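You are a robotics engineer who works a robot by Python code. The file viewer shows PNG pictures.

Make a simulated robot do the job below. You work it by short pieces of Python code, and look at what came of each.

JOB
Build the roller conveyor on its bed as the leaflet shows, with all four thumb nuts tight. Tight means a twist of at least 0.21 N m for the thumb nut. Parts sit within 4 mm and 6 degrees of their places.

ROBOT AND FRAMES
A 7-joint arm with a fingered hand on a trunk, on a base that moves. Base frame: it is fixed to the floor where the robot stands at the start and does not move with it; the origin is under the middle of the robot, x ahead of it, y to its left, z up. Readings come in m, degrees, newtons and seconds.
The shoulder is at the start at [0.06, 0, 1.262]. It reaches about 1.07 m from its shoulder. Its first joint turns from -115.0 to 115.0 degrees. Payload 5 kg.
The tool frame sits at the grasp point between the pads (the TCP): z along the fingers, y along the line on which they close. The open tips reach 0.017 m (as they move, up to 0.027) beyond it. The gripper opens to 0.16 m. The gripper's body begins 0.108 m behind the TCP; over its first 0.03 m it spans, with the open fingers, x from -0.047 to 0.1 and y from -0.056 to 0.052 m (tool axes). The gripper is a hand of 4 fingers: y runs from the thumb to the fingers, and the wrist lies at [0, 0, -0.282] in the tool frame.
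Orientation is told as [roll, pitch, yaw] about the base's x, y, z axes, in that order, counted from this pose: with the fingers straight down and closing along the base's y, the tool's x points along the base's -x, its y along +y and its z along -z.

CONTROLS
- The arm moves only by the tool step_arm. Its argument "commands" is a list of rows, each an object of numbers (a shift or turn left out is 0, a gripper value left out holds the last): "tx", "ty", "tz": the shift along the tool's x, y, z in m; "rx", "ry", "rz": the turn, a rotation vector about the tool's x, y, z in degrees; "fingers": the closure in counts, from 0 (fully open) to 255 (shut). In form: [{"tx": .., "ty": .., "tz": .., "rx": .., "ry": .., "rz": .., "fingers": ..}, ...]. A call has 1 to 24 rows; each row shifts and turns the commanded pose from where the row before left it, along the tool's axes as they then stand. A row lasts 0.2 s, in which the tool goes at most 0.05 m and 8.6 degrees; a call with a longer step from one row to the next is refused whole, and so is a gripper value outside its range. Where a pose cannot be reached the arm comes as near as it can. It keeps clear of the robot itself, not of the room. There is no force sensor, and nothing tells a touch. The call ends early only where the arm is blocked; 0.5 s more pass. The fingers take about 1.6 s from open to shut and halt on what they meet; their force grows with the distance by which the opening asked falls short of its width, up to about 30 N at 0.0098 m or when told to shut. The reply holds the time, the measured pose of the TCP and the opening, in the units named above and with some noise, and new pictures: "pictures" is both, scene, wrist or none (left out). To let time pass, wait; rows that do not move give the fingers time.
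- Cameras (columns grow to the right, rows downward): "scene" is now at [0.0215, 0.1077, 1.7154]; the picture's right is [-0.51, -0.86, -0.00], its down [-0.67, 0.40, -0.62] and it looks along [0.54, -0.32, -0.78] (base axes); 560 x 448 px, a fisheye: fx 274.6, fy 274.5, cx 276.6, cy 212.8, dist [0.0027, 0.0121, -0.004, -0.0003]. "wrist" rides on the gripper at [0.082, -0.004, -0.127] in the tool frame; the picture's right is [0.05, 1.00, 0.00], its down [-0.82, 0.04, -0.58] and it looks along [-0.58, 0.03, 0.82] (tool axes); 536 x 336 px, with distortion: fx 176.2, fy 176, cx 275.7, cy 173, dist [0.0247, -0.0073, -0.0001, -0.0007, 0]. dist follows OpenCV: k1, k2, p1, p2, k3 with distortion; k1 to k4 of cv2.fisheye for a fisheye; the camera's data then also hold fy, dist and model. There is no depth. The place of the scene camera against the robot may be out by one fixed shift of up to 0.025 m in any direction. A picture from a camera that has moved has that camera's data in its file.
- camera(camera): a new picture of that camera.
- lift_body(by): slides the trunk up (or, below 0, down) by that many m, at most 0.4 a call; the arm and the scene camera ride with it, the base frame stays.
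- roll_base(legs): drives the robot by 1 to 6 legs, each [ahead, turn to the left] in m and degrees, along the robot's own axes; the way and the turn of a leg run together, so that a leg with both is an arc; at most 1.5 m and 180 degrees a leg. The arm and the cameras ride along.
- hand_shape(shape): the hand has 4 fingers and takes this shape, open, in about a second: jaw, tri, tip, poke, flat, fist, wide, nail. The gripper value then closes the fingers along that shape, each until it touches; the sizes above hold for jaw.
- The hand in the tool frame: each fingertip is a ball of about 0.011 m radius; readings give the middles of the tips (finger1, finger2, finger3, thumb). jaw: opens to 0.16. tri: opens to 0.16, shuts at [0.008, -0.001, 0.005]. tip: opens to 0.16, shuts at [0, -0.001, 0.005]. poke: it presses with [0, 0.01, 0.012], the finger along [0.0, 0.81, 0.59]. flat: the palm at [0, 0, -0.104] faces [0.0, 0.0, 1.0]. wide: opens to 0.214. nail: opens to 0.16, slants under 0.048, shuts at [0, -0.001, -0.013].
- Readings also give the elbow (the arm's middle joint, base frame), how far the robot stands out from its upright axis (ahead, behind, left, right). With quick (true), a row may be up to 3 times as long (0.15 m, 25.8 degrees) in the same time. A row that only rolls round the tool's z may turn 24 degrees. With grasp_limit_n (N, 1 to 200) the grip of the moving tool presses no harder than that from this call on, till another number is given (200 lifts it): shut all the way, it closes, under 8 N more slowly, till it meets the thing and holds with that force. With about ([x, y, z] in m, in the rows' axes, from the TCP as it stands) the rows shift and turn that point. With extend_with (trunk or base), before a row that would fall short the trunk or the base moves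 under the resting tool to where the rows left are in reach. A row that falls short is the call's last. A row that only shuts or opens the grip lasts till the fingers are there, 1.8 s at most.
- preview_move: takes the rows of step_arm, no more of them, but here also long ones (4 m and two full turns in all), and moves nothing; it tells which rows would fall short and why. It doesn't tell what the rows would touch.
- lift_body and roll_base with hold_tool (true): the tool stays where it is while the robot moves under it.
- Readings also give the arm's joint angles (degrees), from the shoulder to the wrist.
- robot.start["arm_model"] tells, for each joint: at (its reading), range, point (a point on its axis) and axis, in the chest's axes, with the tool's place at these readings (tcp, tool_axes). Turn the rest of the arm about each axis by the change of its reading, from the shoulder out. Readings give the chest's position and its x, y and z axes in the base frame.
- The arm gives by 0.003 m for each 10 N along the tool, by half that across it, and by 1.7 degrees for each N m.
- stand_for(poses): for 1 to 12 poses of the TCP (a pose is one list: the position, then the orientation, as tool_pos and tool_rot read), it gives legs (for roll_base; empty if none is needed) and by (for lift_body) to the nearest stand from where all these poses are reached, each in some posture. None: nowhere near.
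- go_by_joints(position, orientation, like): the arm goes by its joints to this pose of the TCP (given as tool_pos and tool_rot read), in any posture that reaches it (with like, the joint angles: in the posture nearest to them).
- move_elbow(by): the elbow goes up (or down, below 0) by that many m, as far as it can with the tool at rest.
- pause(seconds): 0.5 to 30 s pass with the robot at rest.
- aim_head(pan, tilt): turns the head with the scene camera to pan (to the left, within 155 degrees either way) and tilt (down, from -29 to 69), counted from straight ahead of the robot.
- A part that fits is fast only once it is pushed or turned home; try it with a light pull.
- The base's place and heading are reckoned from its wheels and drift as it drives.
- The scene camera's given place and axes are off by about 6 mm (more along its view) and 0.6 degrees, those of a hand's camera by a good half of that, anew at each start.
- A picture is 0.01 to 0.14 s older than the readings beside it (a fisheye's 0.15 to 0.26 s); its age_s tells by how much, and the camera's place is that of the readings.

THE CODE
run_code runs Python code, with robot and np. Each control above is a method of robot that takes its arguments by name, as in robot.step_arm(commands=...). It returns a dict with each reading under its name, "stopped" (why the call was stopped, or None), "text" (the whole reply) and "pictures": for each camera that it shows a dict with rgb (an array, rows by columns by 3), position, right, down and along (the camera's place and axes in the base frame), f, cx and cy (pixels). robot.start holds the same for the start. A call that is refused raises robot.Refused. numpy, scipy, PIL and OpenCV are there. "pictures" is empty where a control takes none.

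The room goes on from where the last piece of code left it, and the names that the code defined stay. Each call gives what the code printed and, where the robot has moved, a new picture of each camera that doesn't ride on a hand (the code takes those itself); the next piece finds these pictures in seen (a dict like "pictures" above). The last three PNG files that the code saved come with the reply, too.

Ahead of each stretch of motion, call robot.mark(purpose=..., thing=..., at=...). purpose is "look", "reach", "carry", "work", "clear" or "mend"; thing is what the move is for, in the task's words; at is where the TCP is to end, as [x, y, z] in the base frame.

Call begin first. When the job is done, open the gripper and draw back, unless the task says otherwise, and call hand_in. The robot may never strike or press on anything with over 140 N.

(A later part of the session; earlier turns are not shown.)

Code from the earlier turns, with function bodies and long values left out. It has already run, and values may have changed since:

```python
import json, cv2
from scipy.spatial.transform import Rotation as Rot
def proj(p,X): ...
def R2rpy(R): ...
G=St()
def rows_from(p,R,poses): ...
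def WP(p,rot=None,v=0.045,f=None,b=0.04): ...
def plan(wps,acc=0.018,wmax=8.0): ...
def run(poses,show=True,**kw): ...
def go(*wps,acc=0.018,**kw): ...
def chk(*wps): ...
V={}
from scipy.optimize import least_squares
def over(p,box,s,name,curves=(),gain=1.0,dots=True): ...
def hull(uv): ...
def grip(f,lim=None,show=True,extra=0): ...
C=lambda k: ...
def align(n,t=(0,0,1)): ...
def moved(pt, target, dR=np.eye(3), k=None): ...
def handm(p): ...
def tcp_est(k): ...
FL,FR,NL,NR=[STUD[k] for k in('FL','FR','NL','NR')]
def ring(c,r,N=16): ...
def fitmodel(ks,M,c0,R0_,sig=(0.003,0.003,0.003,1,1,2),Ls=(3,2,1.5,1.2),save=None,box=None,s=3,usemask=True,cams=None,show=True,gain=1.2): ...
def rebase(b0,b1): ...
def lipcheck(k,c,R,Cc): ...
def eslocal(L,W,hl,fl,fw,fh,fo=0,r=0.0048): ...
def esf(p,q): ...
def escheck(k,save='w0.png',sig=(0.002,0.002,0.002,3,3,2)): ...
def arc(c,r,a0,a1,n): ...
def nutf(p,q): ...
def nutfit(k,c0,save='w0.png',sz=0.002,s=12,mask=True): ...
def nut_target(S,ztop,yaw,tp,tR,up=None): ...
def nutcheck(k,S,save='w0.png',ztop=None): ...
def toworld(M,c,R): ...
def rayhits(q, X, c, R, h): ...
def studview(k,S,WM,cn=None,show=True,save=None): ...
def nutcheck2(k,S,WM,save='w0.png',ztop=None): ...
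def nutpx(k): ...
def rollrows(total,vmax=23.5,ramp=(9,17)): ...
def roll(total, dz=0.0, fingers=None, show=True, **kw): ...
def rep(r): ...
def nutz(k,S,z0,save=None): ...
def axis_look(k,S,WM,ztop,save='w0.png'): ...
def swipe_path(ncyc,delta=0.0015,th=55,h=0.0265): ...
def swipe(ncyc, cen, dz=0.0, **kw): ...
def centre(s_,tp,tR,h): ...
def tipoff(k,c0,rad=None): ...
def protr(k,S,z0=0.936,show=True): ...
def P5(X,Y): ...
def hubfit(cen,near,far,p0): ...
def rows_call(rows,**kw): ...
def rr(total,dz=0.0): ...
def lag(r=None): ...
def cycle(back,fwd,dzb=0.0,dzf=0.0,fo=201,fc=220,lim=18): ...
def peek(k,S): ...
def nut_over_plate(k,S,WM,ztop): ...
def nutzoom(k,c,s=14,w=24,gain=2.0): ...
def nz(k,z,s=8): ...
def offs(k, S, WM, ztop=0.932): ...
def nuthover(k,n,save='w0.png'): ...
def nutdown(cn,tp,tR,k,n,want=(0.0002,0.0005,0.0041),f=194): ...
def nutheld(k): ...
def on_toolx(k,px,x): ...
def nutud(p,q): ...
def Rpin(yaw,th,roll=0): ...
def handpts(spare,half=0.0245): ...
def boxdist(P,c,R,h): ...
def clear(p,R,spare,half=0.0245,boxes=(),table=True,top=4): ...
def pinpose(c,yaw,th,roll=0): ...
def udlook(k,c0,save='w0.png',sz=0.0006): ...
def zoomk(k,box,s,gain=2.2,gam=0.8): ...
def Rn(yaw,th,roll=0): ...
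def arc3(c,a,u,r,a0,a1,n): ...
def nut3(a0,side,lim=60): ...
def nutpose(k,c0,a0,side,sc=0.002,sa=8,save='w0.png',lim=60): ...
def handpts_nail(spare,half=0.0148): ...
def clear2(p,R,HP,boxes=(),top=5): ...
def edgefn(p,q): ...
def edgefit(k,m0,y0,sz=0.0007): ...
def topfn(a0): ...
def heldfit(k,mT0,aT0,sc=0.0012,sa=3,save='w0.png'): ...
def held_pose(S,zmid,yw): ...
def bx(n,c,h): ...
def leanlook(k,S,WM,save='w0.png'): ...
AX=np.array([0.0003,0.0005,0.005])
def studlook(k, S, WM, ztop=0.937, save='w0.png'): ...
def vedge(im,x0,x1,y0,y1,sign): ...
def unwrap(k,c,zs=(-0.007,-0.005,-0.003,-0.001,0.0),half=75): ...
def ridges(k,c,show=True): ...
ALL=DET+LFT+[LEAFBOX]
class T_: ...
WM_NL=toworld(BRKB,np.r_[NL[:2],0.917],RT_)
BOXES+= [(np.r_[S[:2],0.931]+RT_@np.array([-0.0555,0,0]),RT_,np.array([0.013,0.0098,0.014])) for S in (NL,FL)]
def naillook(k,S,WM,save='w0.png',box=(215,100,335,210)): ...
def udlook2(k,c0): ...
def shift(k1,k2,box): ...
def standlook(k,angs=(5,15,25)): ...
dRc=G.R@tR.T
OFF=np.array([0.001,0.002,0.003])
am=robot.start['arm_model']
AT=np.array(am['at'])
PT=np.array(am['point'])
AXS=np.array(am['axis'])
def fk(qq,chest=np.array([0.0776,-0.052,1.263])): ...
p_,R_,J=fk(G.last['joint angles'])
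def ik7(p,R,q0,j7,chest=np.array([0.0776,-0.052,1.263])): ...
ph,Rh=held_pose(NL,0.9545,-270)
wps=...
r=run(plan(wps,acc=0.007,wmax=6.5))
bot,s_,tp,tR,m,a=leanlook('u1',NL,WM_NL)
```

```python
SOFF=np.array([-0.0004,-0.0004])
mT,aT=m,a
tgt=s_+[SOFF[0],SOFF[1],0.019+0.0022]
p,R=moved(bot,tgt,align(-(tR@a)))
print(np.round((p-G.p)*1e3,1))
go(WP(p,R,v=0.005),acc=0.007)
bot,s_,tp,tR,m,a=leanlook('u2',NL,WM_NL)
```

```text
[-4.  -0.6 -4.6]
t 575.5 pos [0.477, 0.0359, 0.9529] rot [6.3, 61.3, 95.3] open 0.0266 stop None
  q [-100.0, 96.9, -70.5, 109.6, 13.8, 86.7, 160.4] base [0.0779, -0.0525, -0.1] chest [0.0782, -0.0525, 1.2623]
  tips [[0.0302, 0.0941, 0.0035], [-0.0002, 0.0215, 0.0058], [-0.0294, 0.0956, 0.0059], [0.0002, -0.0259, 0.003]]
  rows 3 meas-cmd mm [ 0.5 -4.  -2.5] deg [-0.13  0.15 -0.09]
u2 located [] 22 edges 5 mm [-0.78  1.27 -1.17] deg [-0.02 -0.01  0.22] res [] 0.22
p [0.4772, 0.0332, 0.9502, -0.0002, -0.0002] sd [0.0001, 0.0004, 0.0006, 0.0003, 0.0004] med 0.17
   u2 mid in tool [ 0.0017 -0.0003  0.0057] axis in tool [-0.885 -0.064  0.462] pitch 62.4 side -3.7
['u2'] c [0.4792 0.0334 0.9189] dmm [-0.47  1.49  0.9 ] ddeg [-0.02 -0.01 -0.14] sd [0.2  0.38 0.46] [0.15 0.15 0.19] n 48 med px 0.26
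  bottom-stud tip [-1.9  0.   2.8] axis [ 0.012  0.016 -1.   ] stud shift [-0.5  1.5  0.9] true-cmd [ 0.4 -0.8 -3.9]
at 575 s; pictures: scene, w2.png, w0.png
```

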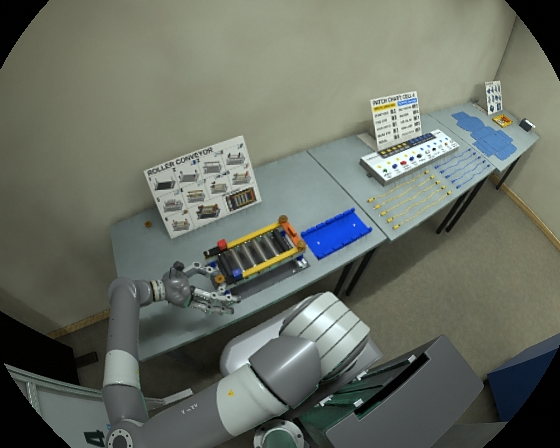

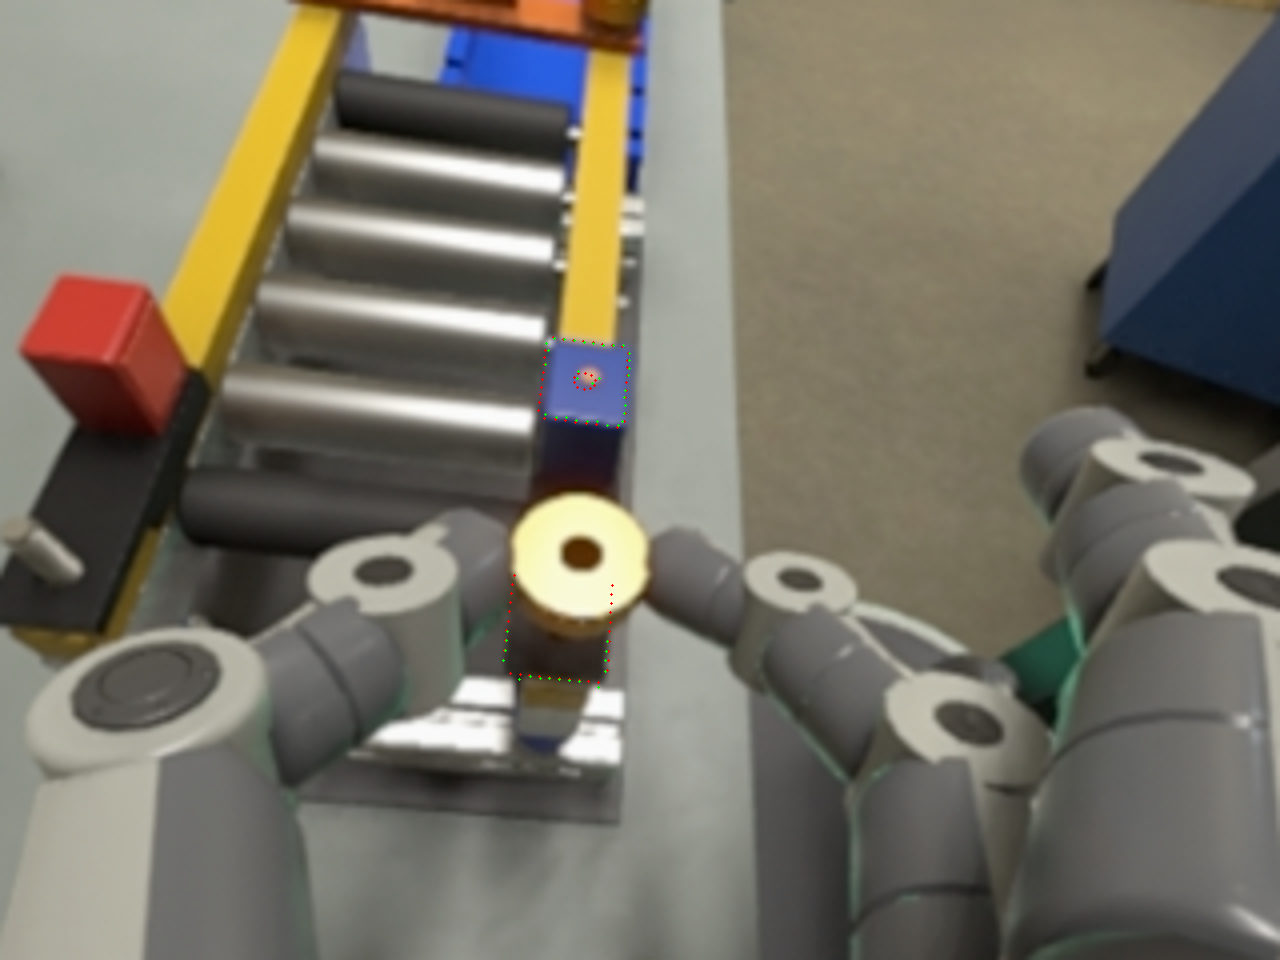

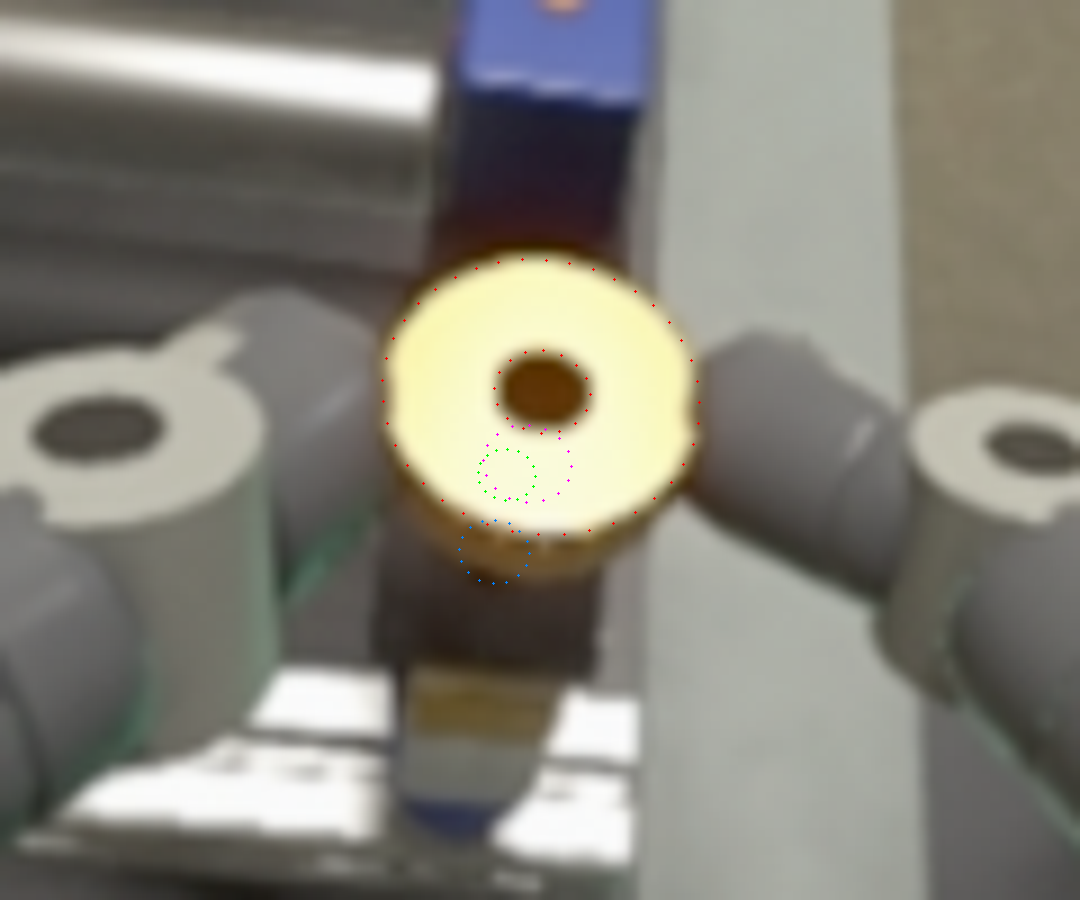

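```python
q=C('u2')
over(V['u2'],(235,60,315,230),10,'w0.png',[],gain=1.5)
over(V['u1'],(235,60,315,230),10,'w1.png',[],gain=1.5)
```

```text
at 575 s; pictures: w0.png, w1.png
```

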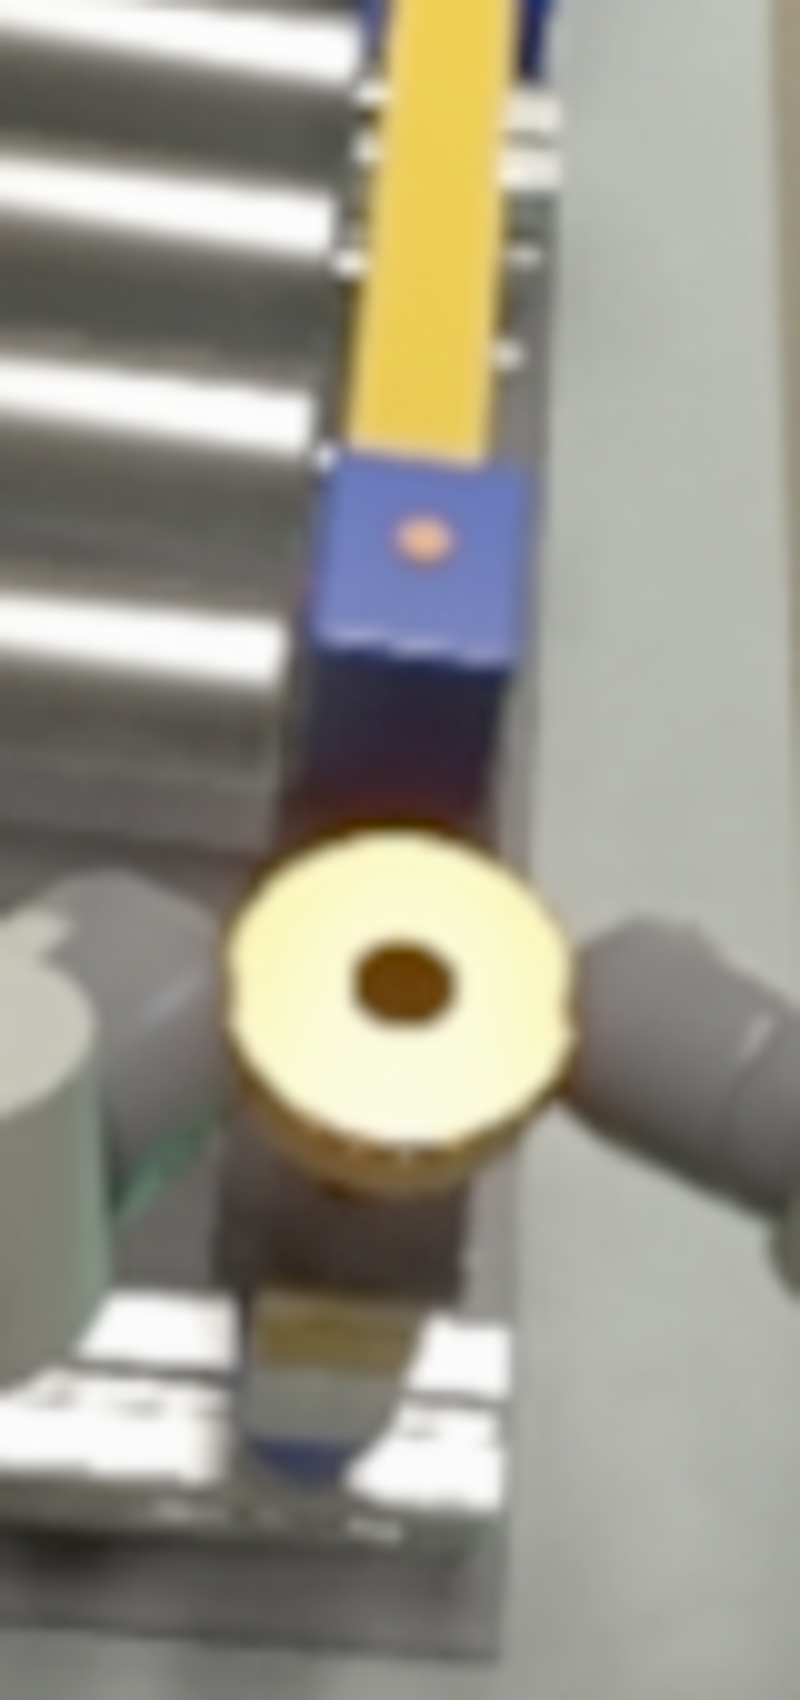

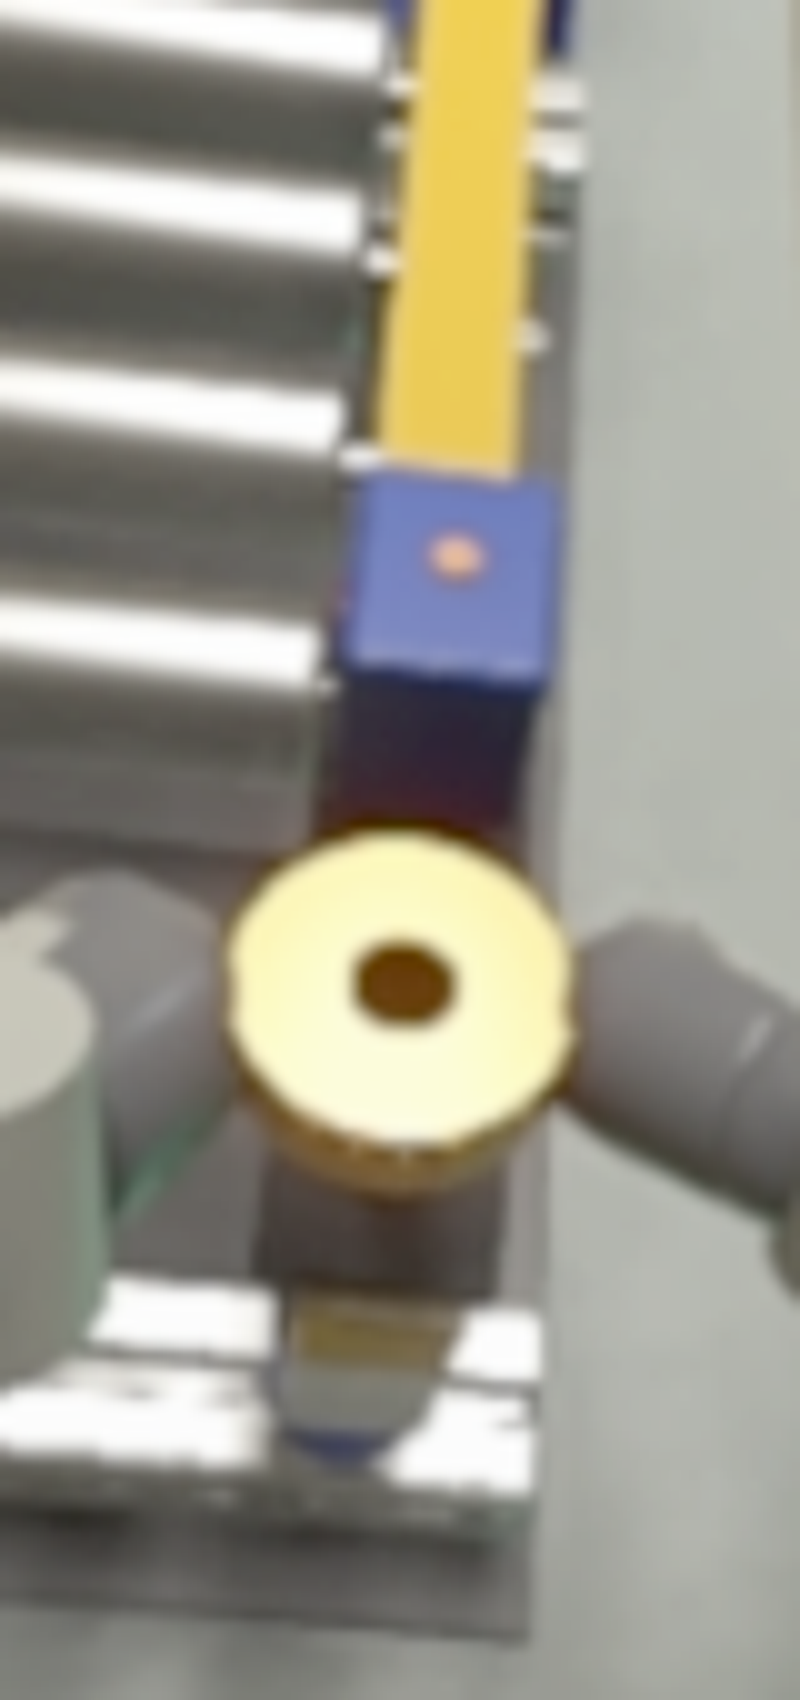

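```python
def studview2(k,S,WM,cn,o2):
    q=C(k); m=handm(V[k])
    P=proj(q,np.r_[ring(cn,0.0165,24)[:,:3],ring(cn-[0,0,0.011],0.0165,24)[:,:3]]); cv2.fillConvexPoly(m,np.round(hull(P)).astype(np.int32),255)
    ok=np.ones(len(WM),bool)
    for b in BOXES: ok&=~rayhits(q,WM[:,:3],*b)
    o=np.r_[S[:2],0.918]; M=WM[ok].copy(); M[:,:3]-=o
    c,R=fitmodel(k,M,o+o2,np.eye(3),sig=(0.002,0.002,0.0008,0.15,0.15,0.25),usemask=m,save=None,s=4,show=False,box=(130,20,450,260))
    return c,R,M
ims=[]
for k in ['u1','u2']:
    tp_,tR_=tcp_est(k); top=tp_+tR_@(m-0.0045*a); b_=tp_+tR_@(m+0.0095*a)
    for dx in [-0.002,-0.001,0,0.001,0.002]:
        c,R_,M=studview2(k,NL,WM_NL,top,np.array([dx,0.001,0]))
        print(k,dx,np.round((c-np.r_[NL[:2],0.918])*1e3,1),'bot-stud',np.round((b_-c-[0,0,0.019])*1e3,1))
    c,R_,M=studview2(k,NL,WM_NL,top,np.array([0,0.001,0]))
    over(V[k],(245,95,305,205),14,k+'.png',[(proj(C(k),M[:,:3]@R_.T+c),(255,0,0))],gain=1.5)
```

```text
u1 -0.002 [-2.9  1.1  1.1] bot-stud [4.  1.1 7.1]
u1 -0.001 [-2.8  1.1  1.1] bot-stud [4.  1.1 7.1]
u1 0 [-2.8  1.1  1.1] bot-stud [4.  1.  7.1]
u1 0.001 [-0.5  1.1  1.1] bot-stud [1.7 1.1 7.1]
u1 0.002 [-0.5  1.1  1.1] bot-stud [1.6 1.1 7.1]
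u2 -0.002 [-2.9  1.8  1.2] bot-stud [ 0.5 -0.3  2.5]
u2 -0.001 [-2.8  1.8  1.3] bot-stud [ 0.4 -0.3  2.5]
u2 0 [-0.5  1.5  1. ] bot-stud [-1.9 -0.   2.8]
u2 0.001 [-0.4  1.5  0.9] bot-stud [-2.  -0.   2.8]
u2 0.002 [-0.4  1.5  0.9] bot-stud [-2.   0.   2.8]
at 575 s; pictures: u1.png, u2.png
```

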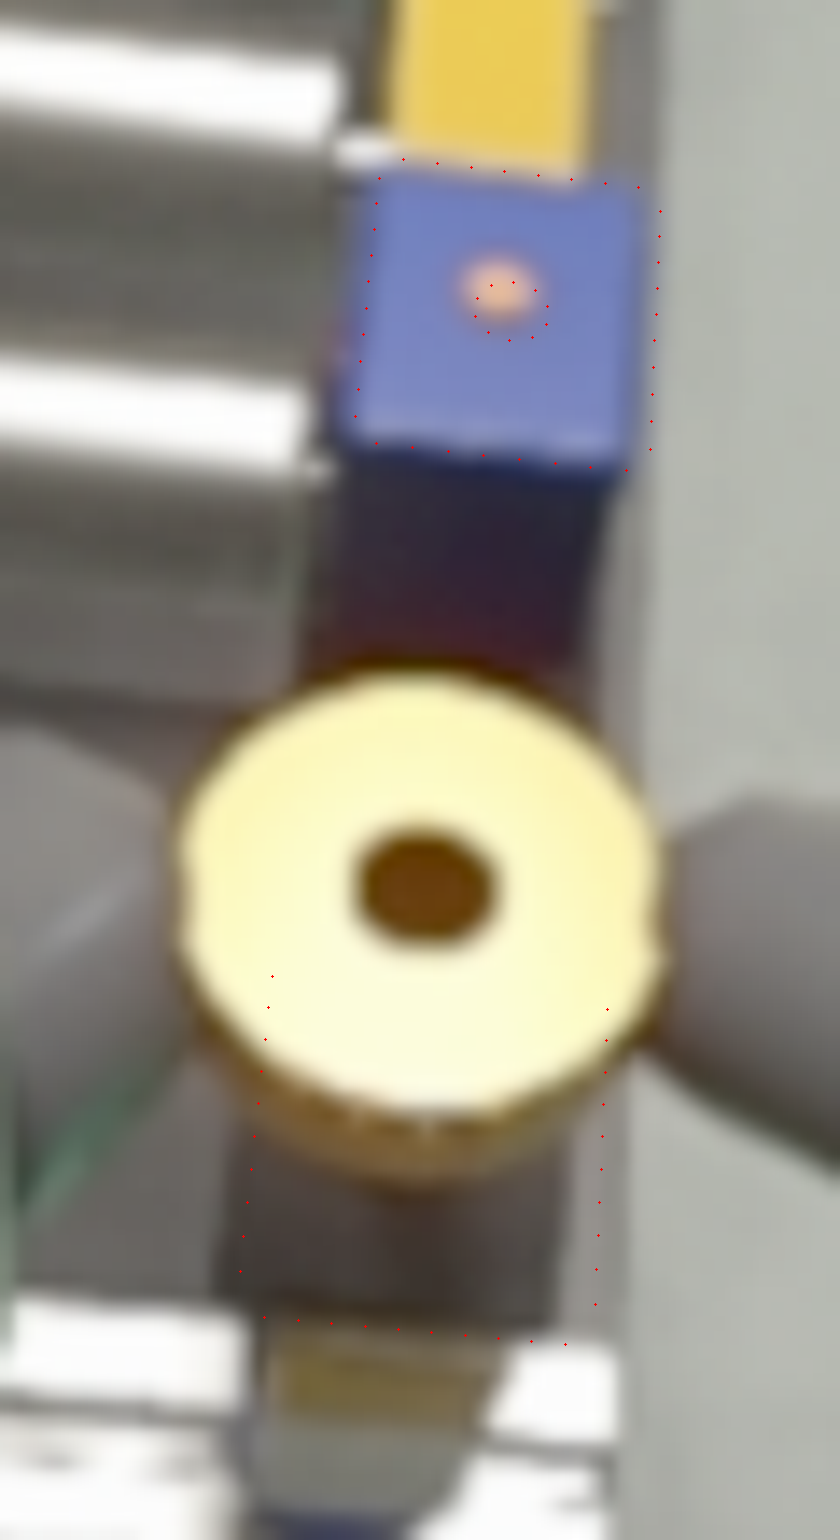

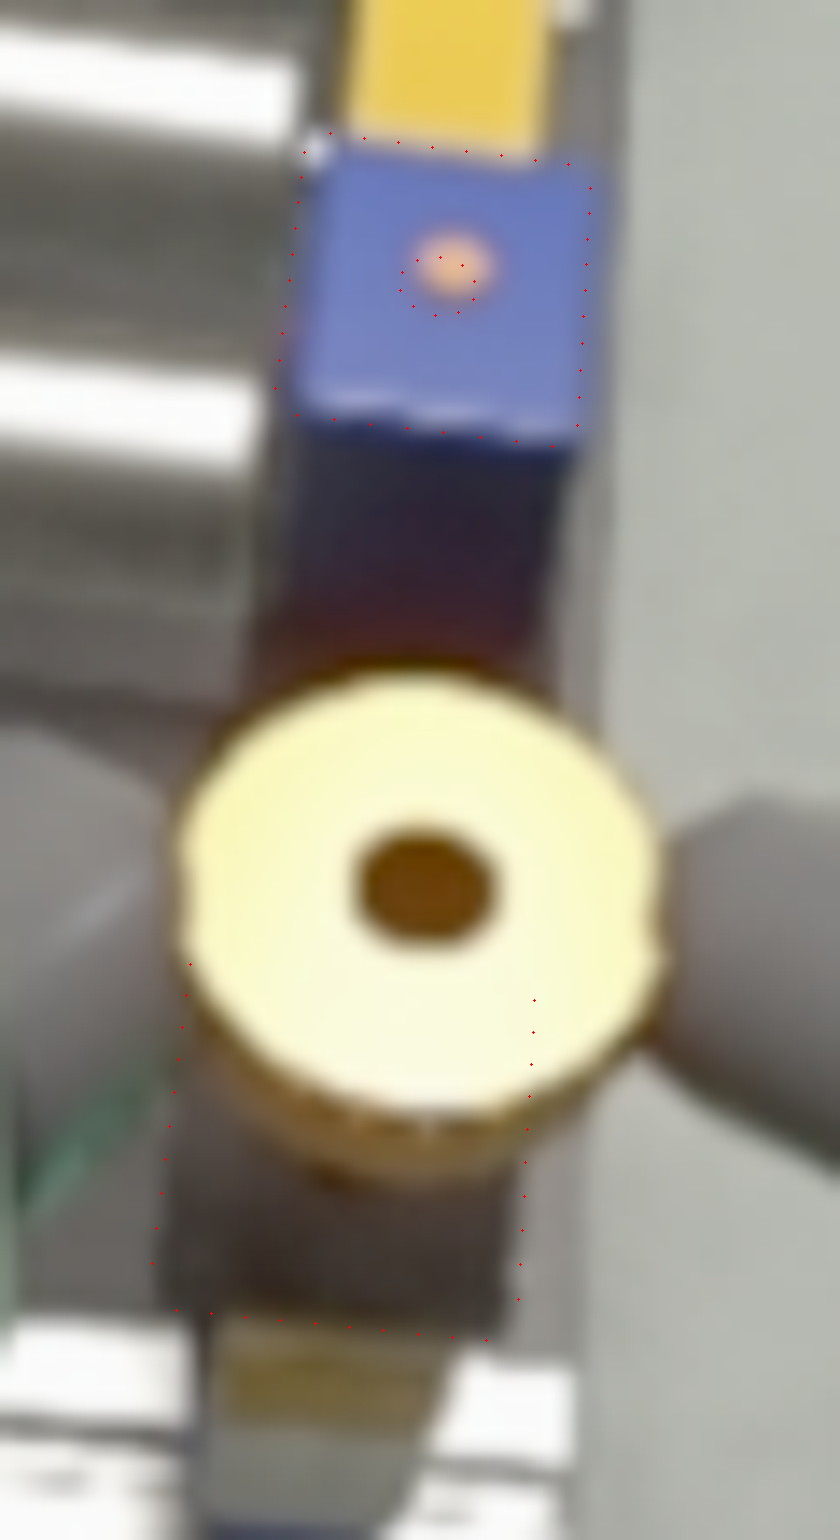

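```python
d=np.array([0.0015,-0.0003,0])
go(WP(G.p+d+[0,0,-0.0006],None,v=0.003,b=0.0005),WP(G.p+d+[0,0,-0.0052],None,v=0.0025),acc=0.004)
bot,s_,tp,tR,m2,a2=leanlook('u3',NL,WM_NL)
```

```text
t 576.4 pos [0.4791, 0.0365, 0.9475] rot [6.3, 61.4, 95.4] open 0.0266 stop None
  q [-99.6, 97.3, -70.2, 109.0, 14.1, 86.6, 160.6] base [0.0779, -0.0525, -0.1] chest [0.0782, -0.0525, 1.2623]
  tips [[0.0302, 0.0941, 0.0035], [-0.0002, 0.0215, 0.0058], [-0.0294, 0.0956, 0.0059], [0.0002, -0.0259, 0.003]]
  rows 3 meas-cmd mm [ 1.1 -3.1 -2.7] deg [-0.23  0.14  0.01]
u3 located [] 22 edges 3 mm [-1.35  1.74 -0.86] deg [0.01 0.01 0.18] res [] 0.23
p [0.479, 0.0332, 0.9454, 0.0012, -0.0003] sd [0.0001, 0.0003, 0.0006, 0.0003, 0.0004] med 0.07
   u3 mid in tool [ 0.0021 -0.0004  0.0052] axis in tool [-0.851 -0.065  0.522] pitch 58.5 side -3.7
['u3'] c [0.478  0.0332 0.919 ] dmm [-1.66  1.31  0.97] ddeg [ 0.   -0.03 -0.18] sd [0.27 0.42 0.48] [0.15 0.15 0.22] n 54 med px 0.26
  bottom-stud tip [ 1.1 -0.4 -2.1] axis [ 0.015 -0.053 -0.999] stud shift [-1.7  1.3  1. ] true-cmd [ 0.7 -0.8 -4.2]
at 576 s; pictures: scene, w2.png, w0.png
```

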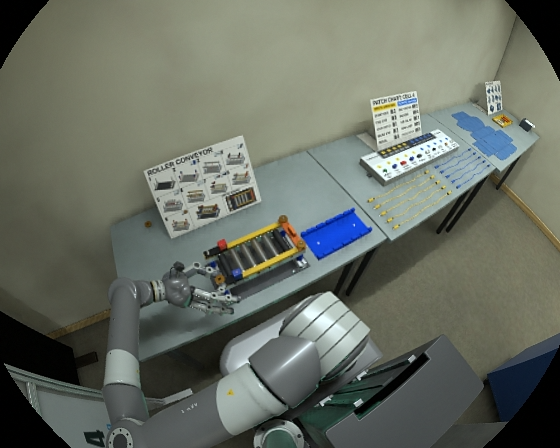

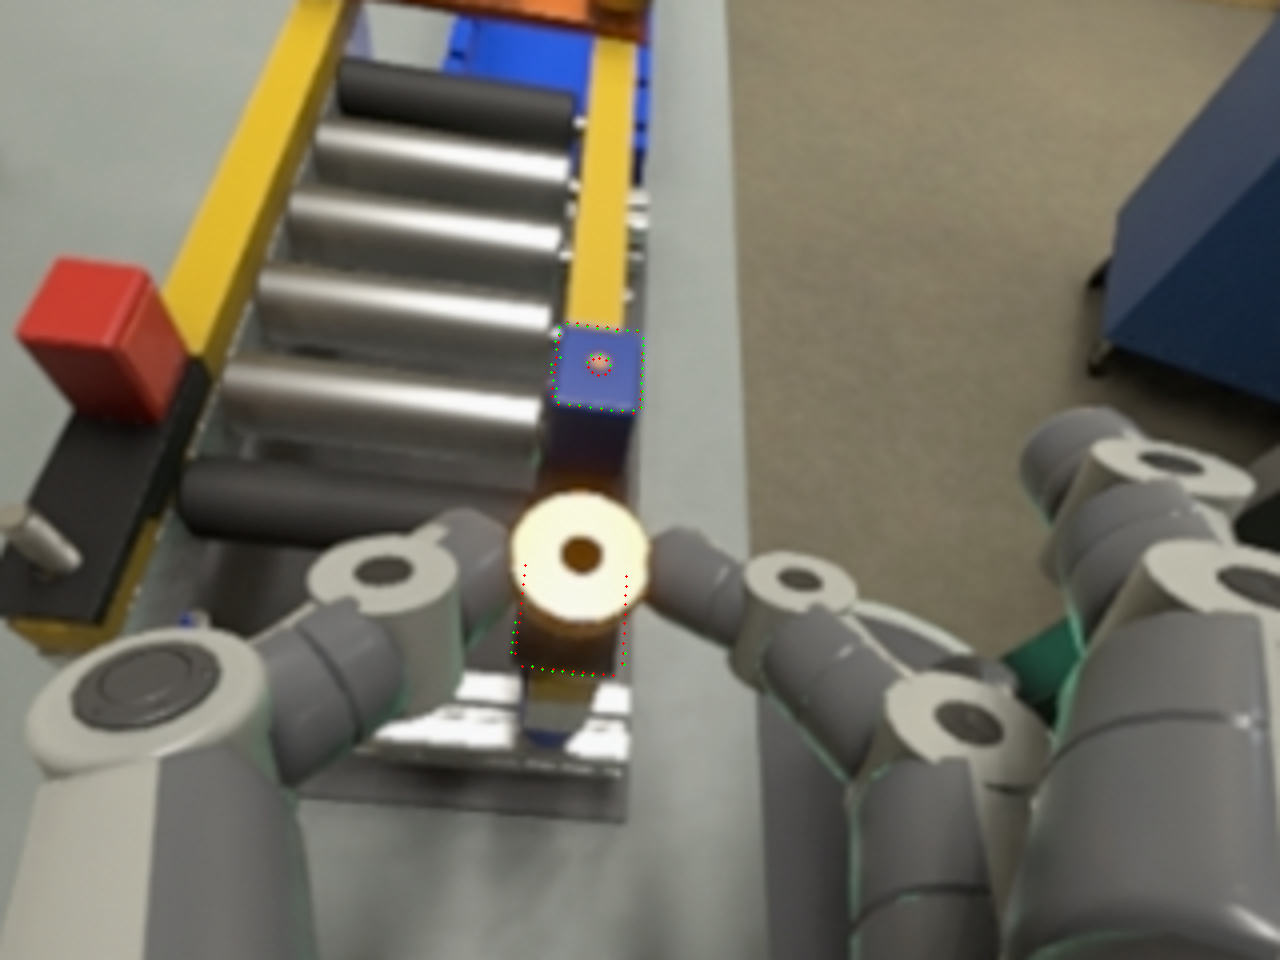

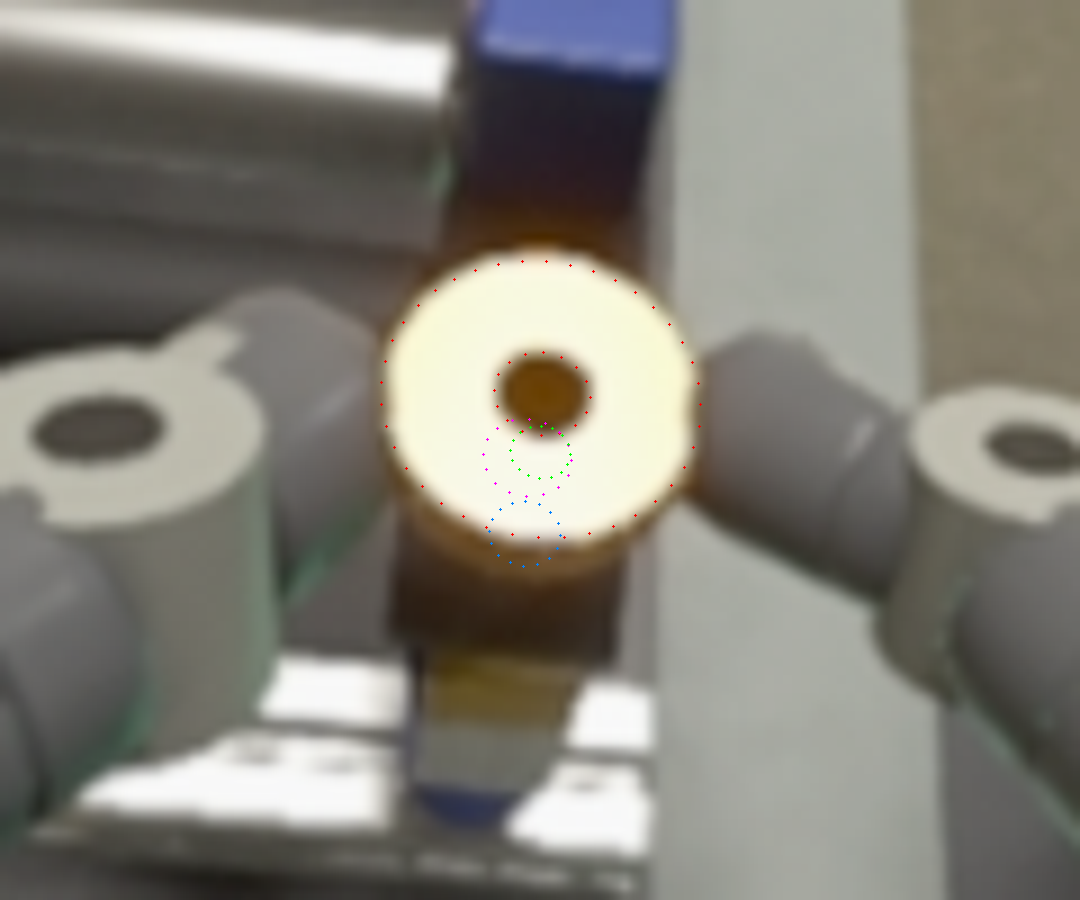

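```python
go(WP(G.p+[-0.0002,-0.0007,-0.001],None,v=0.003,b=0.0005),WP(G.p+[-0.0002,-0.0008,-0.006],None,v=0.0025),acc=0.004)
mT,aT=m2,a2
bot,s_,tp,tR,m2,a2=leanlook('u4',NL,WM_NL)
```

```text
t 577.2 pos [0.4781, 0.0349, 0.9406] rot [6.3, 61.4, 95.4] open 0.0266 stop None
  q [-99.6, 97.9, -69.7, 108.8, 14.8, 86.4, 161.0] base [0.0779, -0.0525, -0.1] chest [0.0782, -0.0524, 1.2623]
  tips [[0.0302, 0.0941, 0.0035], [-0.0002, 0.0215, 0.0058], [-0.0294, 0.0956, 0.0059], [0.0002, -0.0259, 0.003]]
  rows 3 meas-cmd mm [ 0.3 -3.9 -3.6] deg [-0.23  0.14  0.01]
u4 located [] 21 edges 1 mm [-1.62  1.72 -0.74] deg [0.   0.   0.13] res [] 0.26
p [0.4788, 0.0322, 0.9395, -0.001, -0.0001] sd [0.0001, 0.0004, 0.0006, 0.0003, 0.0004] med 0.17
   u4 mid in tool [ 0.0023 -0.0003  0.0049] axis in tool [-0.876 -0.073  0.477] pitch 61.4 side -4.2
['u4'] c [0.4785 0.033  0.9189] dmm [-1.23  1.17  0.86] ddeg [ 0.01 -0.03 -0.16] sd [0.26 0.3  0.39] [0.15 0.15 0.22] n 52 med px 0.19
  bottom-stud tip [ 0.6 -0.8 -7.9] axis [ 0.021 -0.002 -1.   ] stud shift [-1.2  1.2  0.9] true-cmd [ 0.7 -1.1 -4.4]
at 577 s; pictures: scene, w2.png, w0.png
```

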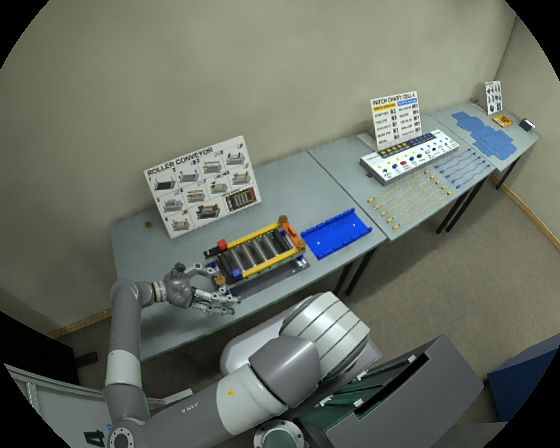

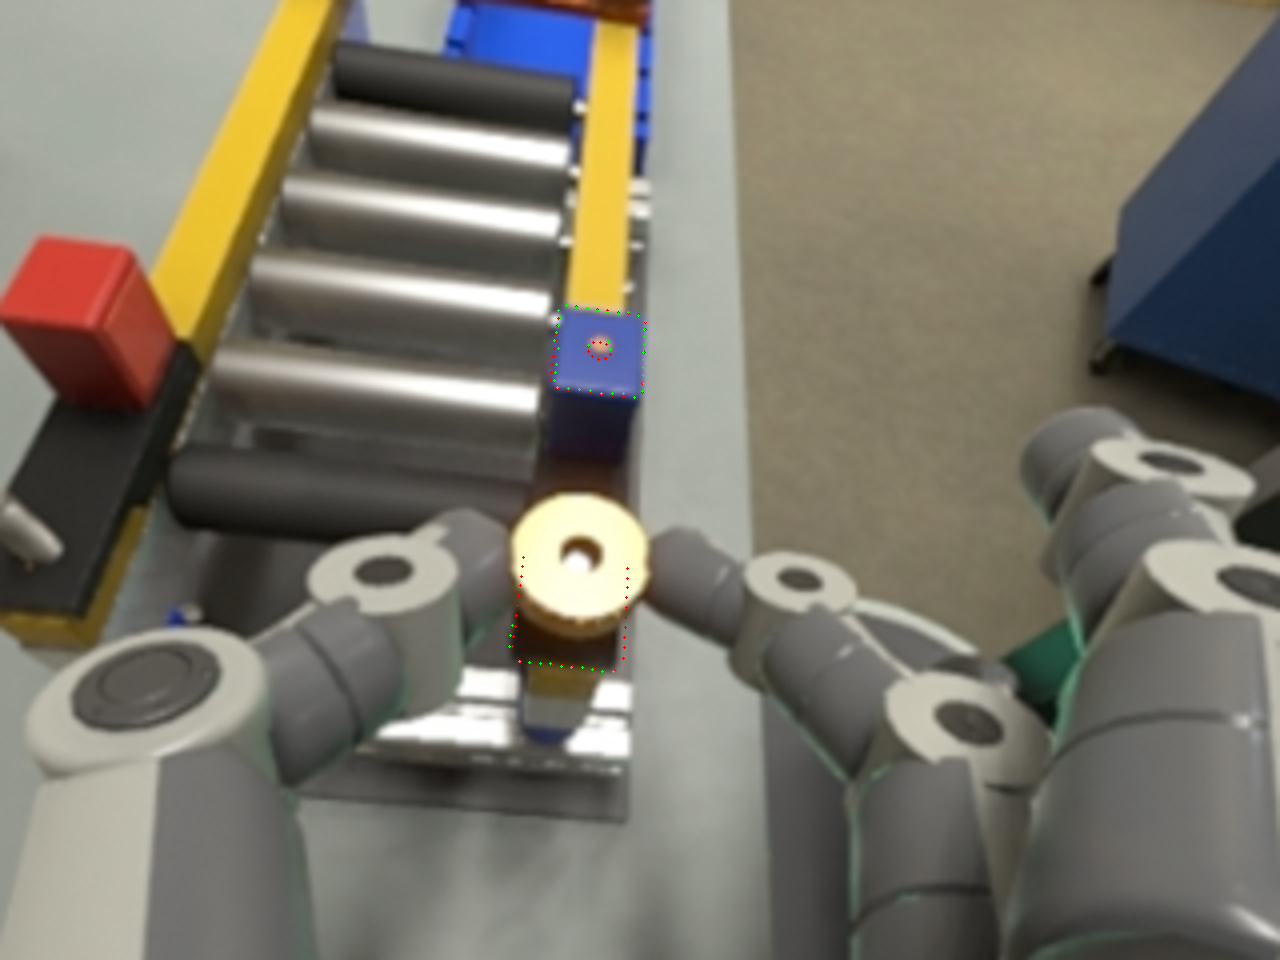

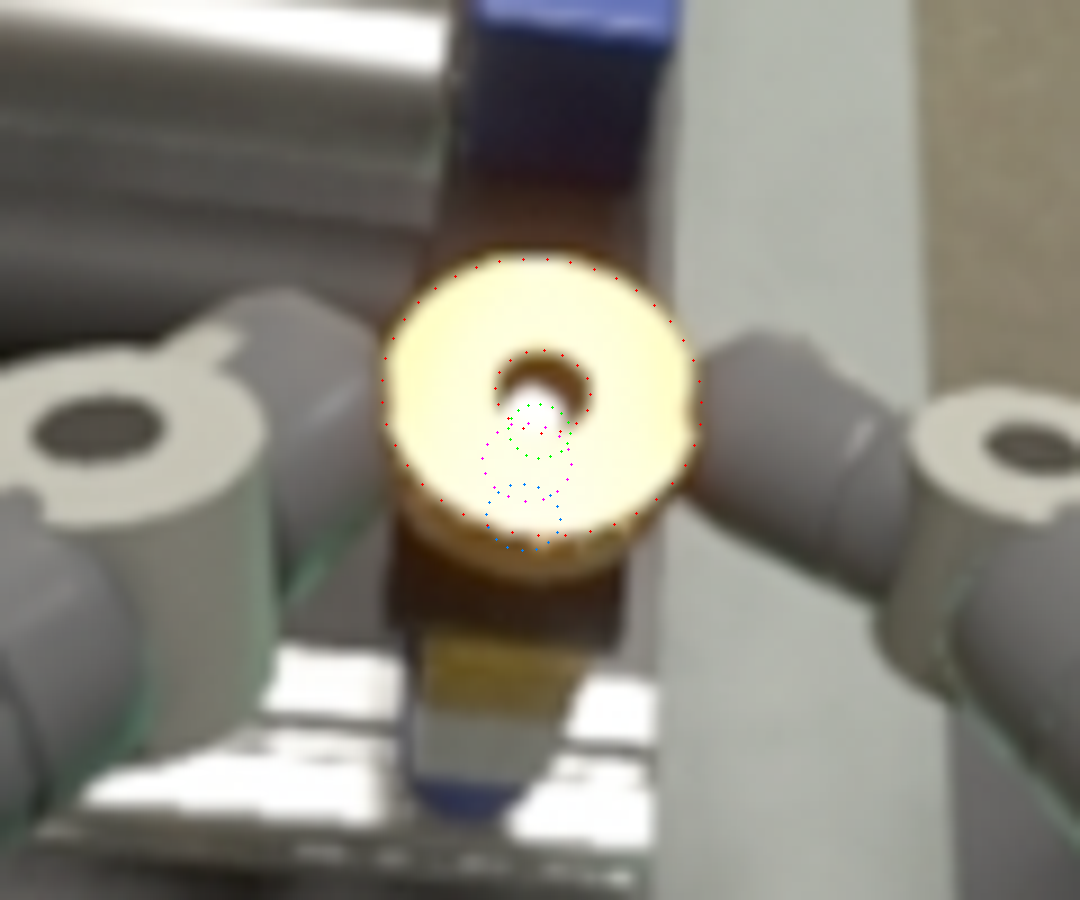

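```python
print(AX)
offc=tp-G.p
cN=np.array([0.4786,0.0322,0.9335])
def uppose(S,yaw,z,th=0):
    R=Rn(yaw,th,0); return np.r_[S[:2],z]-R@AX*[1,1,0],R
p1=cN+[0,0,0.002]-Rn(-262,30,0)@np.array([0.001,0,0.005])
p2,R2=uppose(cN,-217,0.9415)
for (p,R) in [(tp+[0,0,-0.0055],tR),(p1,Rn(-262,30,0)),(0.5*(p1+p2),Rn(-240,15,0)),(p2,R2)]+[uppose(cN,y,0.939) for y in (-217,-240,-270,-300,-315,-322)]:
    print(np.round(p,4),np.round(R2rpy(R)),clear2(p,R,handpts(0.094,0.030),ALL))
```

```text
[0.0003 0.0005 0.005 ]
[0.4785 0.0376 0.9343] [ 6. 61. 95.] [('plN-thtip', 11.1), ('plN-ftip', 12.1), ('barN-thtip', 16.4), ('barN-ftip', 17.3), ('plN-th', 21.0)]
[0.4781 0.0355 0.9393] [ 0. 30. 98.] [('plN-ftip', 12.6), ('plN-thtip', 14.5), ('barN-ftip', 17.8), ('barN-thtip', 19.8), ('plN-th', 29.8)]
[0.4784 0.0342 0.9404] [  0.  15. 120.] [('plN-ftip', 10.2), ('plN-thtip', 13.3), ('barN-ftip', 15.4), ('barN-thtip', 18.1), ('blockN-ftip', 20.0)]
[0.4787 0.0328 0.9415] [  0.   0. 143.] [('blockN-f', 3.6), ('plN-ftip', 8.0), ('blockN-ftip', 9.8), ('blockN-sp', 12.4), ('barN-ftip', 12.8)]
[0.4787 0.0328 0.939 ] [  0.   0. 143.] [('blockN-f', 2.6), ('plN-ftip', 5.6), ('blockN-ftip', 9.8), ('barN-ftip', 10.5), ('blockN-sp', 11.6)]
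[0.4789 0.0327 0.939 ] [  0.   0. 120.] [('plN-ftip', 9.0), ('plN-thtip', 11.9), ('barN-ftip', 14.2), ('barN-thtip', 16.9), ('blockN-f', 19.3)]
[0.4791 0.0325 0.939 ] [ 0.  0. 90.] [('plN-ftip', 11.7), ('plN-thtip', 14.7), ('barN-ftip', 16.9), ('barN-thtip', 20.1), ('rollers-thtip', 29.8)]
[0.4792 0.0322 0.939 ] [ 0.  0. 60.] [('plN-ftip', 9.5), ('plN-thtip', 12.5), ('barN-ftip', 14.7), ('barN-thtip', 17.8), ('blockN-th', 17.9)]
[0.4792 0.0321 0.939 ] [ 0.  0. 45.] [('blockN-th', 8.0), ('plN-ftip', 8.2), ('plN-thtip', 9.9), ('barN-ftip', 12.4), ('blockN-thtip', 13.2)]
[0.4791 0.032  0.939 ] [ 0.  0. 38.] [('blockN-th', 3.7), ('plN-ftip', 8.1), ('plN-thtip', 8.8), ('blockN-thtip', 9.5), ('barN-ftip', 11.4)]
at 577 s; pictures: none, as the robot has not moved
```

```python
go(WP(G.p+[-0.0001,0,-0.0052],None,v=0.003),acc=0.004)
grip(194,18)
robot.mark(purpose='work',thing='thumb nut',at=[0.4787,0.0328,0.9415])
p2,R2=uppose(cN,-220,0.9412)
oc=np.array([0.0,0.001,0.0035])
wps=[WP(p1+oc,dRc@Rn(-260,30,0),v=0.03,b=0.002),WP(p2+np.array([0,0.0005,0.002]),dRc@R2,v=0.03,f=199)]
chk(*wps)
```

```text
t 577.9 pos [0.4783, 0.0352, 0.9364] rot [6.3, 61.4, 95.4] open 0.0268 stop None
  q [-99.6, 98.3, -69.4, 108.6, 15.2, 86.2, 161.2] base [0.0779, -0.0525, -0.1] chest [0.0783, -0.0524, 1.2623]
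  tips [[0.0302, 0.0941, 0.0035], [-0.0002, 0.0215, 0.0058], [-0.0294, 0.0956, 0.0059], [0.0002, -0.0259, 0.003]]
  rows 2 meas-cmd mm [ 0.6 -3.6 -2.6] deg [-0.23  0.14  0.01]
t 579.2 pos [0.4767, 0.0345, 0.9359] rot [6.3, 61.4, 95.4] open 0.0388 stop None
  q [-99.6, 98.3, -69.4, 108.6, 15.2, 86.2, 161.2] base [0.0779, -0.0525, -0.1] chest [0.0782, -0.0524, 1.2623]
  tips [[0.0308, 0.1141, -0.0071], [0.0002, 0.0299, 0.0055], [-0.0295, 0.116, -0.0078], [0.0001, -0.0314, 0.0035]]
17 rows: every row is in reach
fingertips at the last pose, as now bent (base frame): [[0.427, -0.078, 0.948], [0.459, 0.006, 0.935], [0.381, -0.04, 0.949], [0.499, 0.053, 0.936]]
at 579 s; pictures: scene
```

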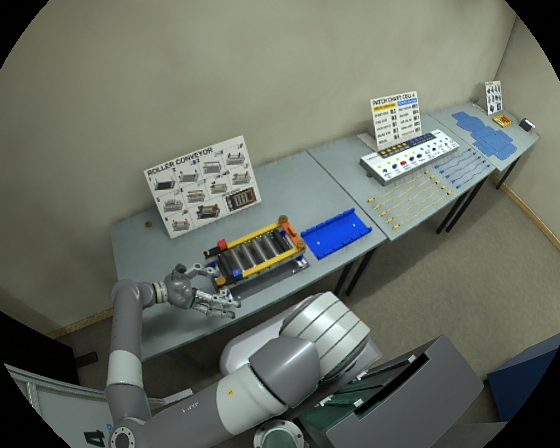

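```python
wps=[WP(p1+oc,dRc@Rn(-260,30,0),v=0.03,b=0.002),WP(p2+np.array([0,0.0005,0.002]),dRc@R2,v=0.03)]
r=run(plan(wps,wmax=7.5))
print([l for l in r['text'].split('\n') if 'allow' in l or 'elbow' in l])
SOFF=np.array([0.0002,-0.0010])
c,s_,tp,tR=studlook('u5',NL,WM_NL,ztop=0.937)
print(c,s_,tp,tp-G.p)
```

```text
t 583.2 pos [0.4786, 0.0302, 0.9414] rot [0.1, 0.0, 139.9] open 0.0366 stop None
  q [-69.2, 47.5, -60.3, 137.9, 61.2, 48.5, 67.4] base [0.0779, -0.0525, -0.1] chest [0.0782, -0.0525, 1.2623]
  tips [[0.0303, 0.1246, -0.015], [0.0001, 0.0299, 0.0071], [-0.0298, 0.1235, -0.0136], [0.0001, -0.0314, 0.0035]]
  rows 18 meas-cmd mm [-0.1 -3.1 -1.8] deg [-0.33  0.06 -0.02]
['elbow: [0.2784, 0.2146, 1.5088]', "joints allow a turn about the tool's z of: [120.0, -360.0]"]
   u5 nut over plate 19.1 side 1.0 axis in tool [1.1 1.1] tcp over plate 22.0 cam yaw-cmd 0.22 tilt [0.1 0. ]
[0.4789 0.0311 0.9372] [0.4778 0.0315 0.9181] [0.4788 0.0326 0.9401] [ 0.0001 -0.0007 -0.0031]
at 583 s; pictures: scene, w0.png
```

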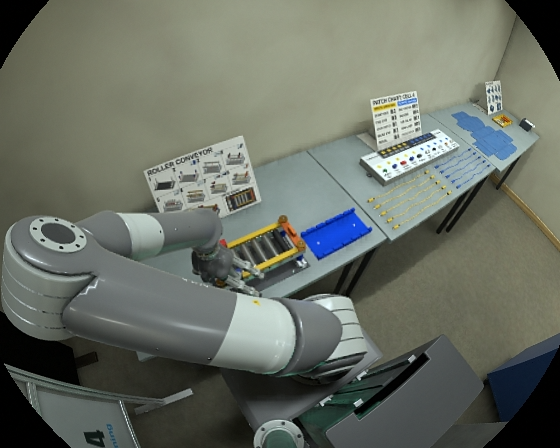

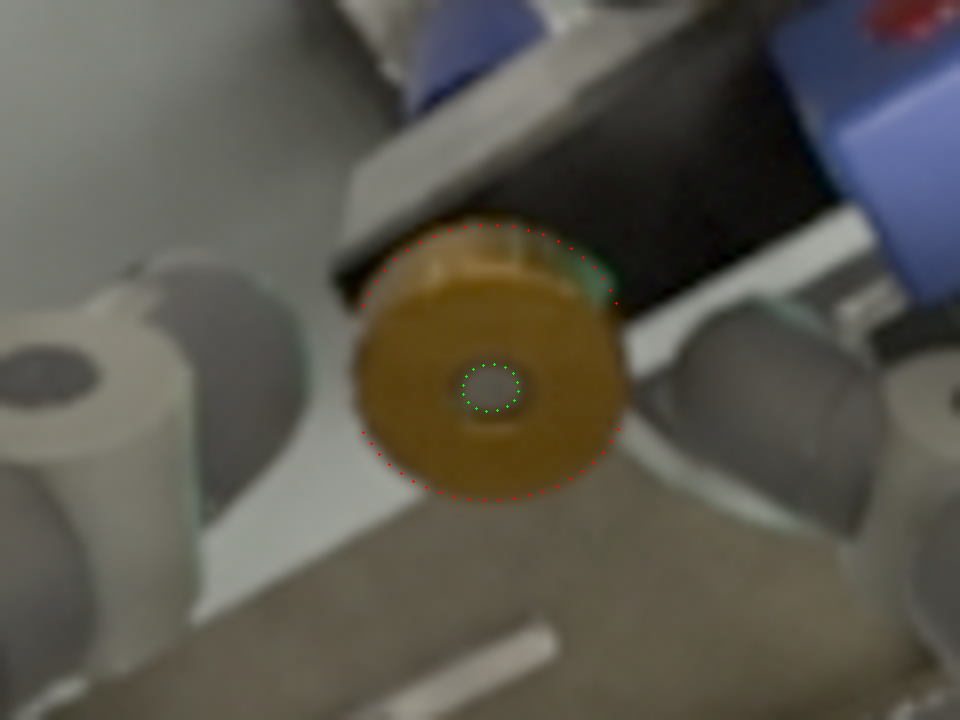

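```python
r=rows_call([{'tx':0.0007,'ty':0.0005,'fingers':203},{'fingers':220}]+rr(99,0.0018),grasp_limit_n=18); rep(r)
SOFF=np.array([0.0009,-0.0005])
c,s_,tp,tR=studlook('u6',NL,WM_NL,ztop=0.9368); turnsNL=99
```

```text
t 585.7 pos [0.4805, 0.0292, 0.9393] rot [0.1, 0.2, 40.6] err [ 1.6 -3.3 -2.1] [-0.31  0.21 -0.32] open 0.029 q [-77.4, 64.2, -71.4, 137.7, 65.2, 69.4, 155.6] f2 [-0.0001, 0.022, 0.006] th [0.0001, -0.0258, 0.003]
   u6 nut over plate 19.5 side -0.8 axis in tool [-0.1  0.6] tcp over plate 20.8 cam yaw-cmd -0.11 tilt [0.  0.1]
at 586 s; pictures: scene, w0.png
```

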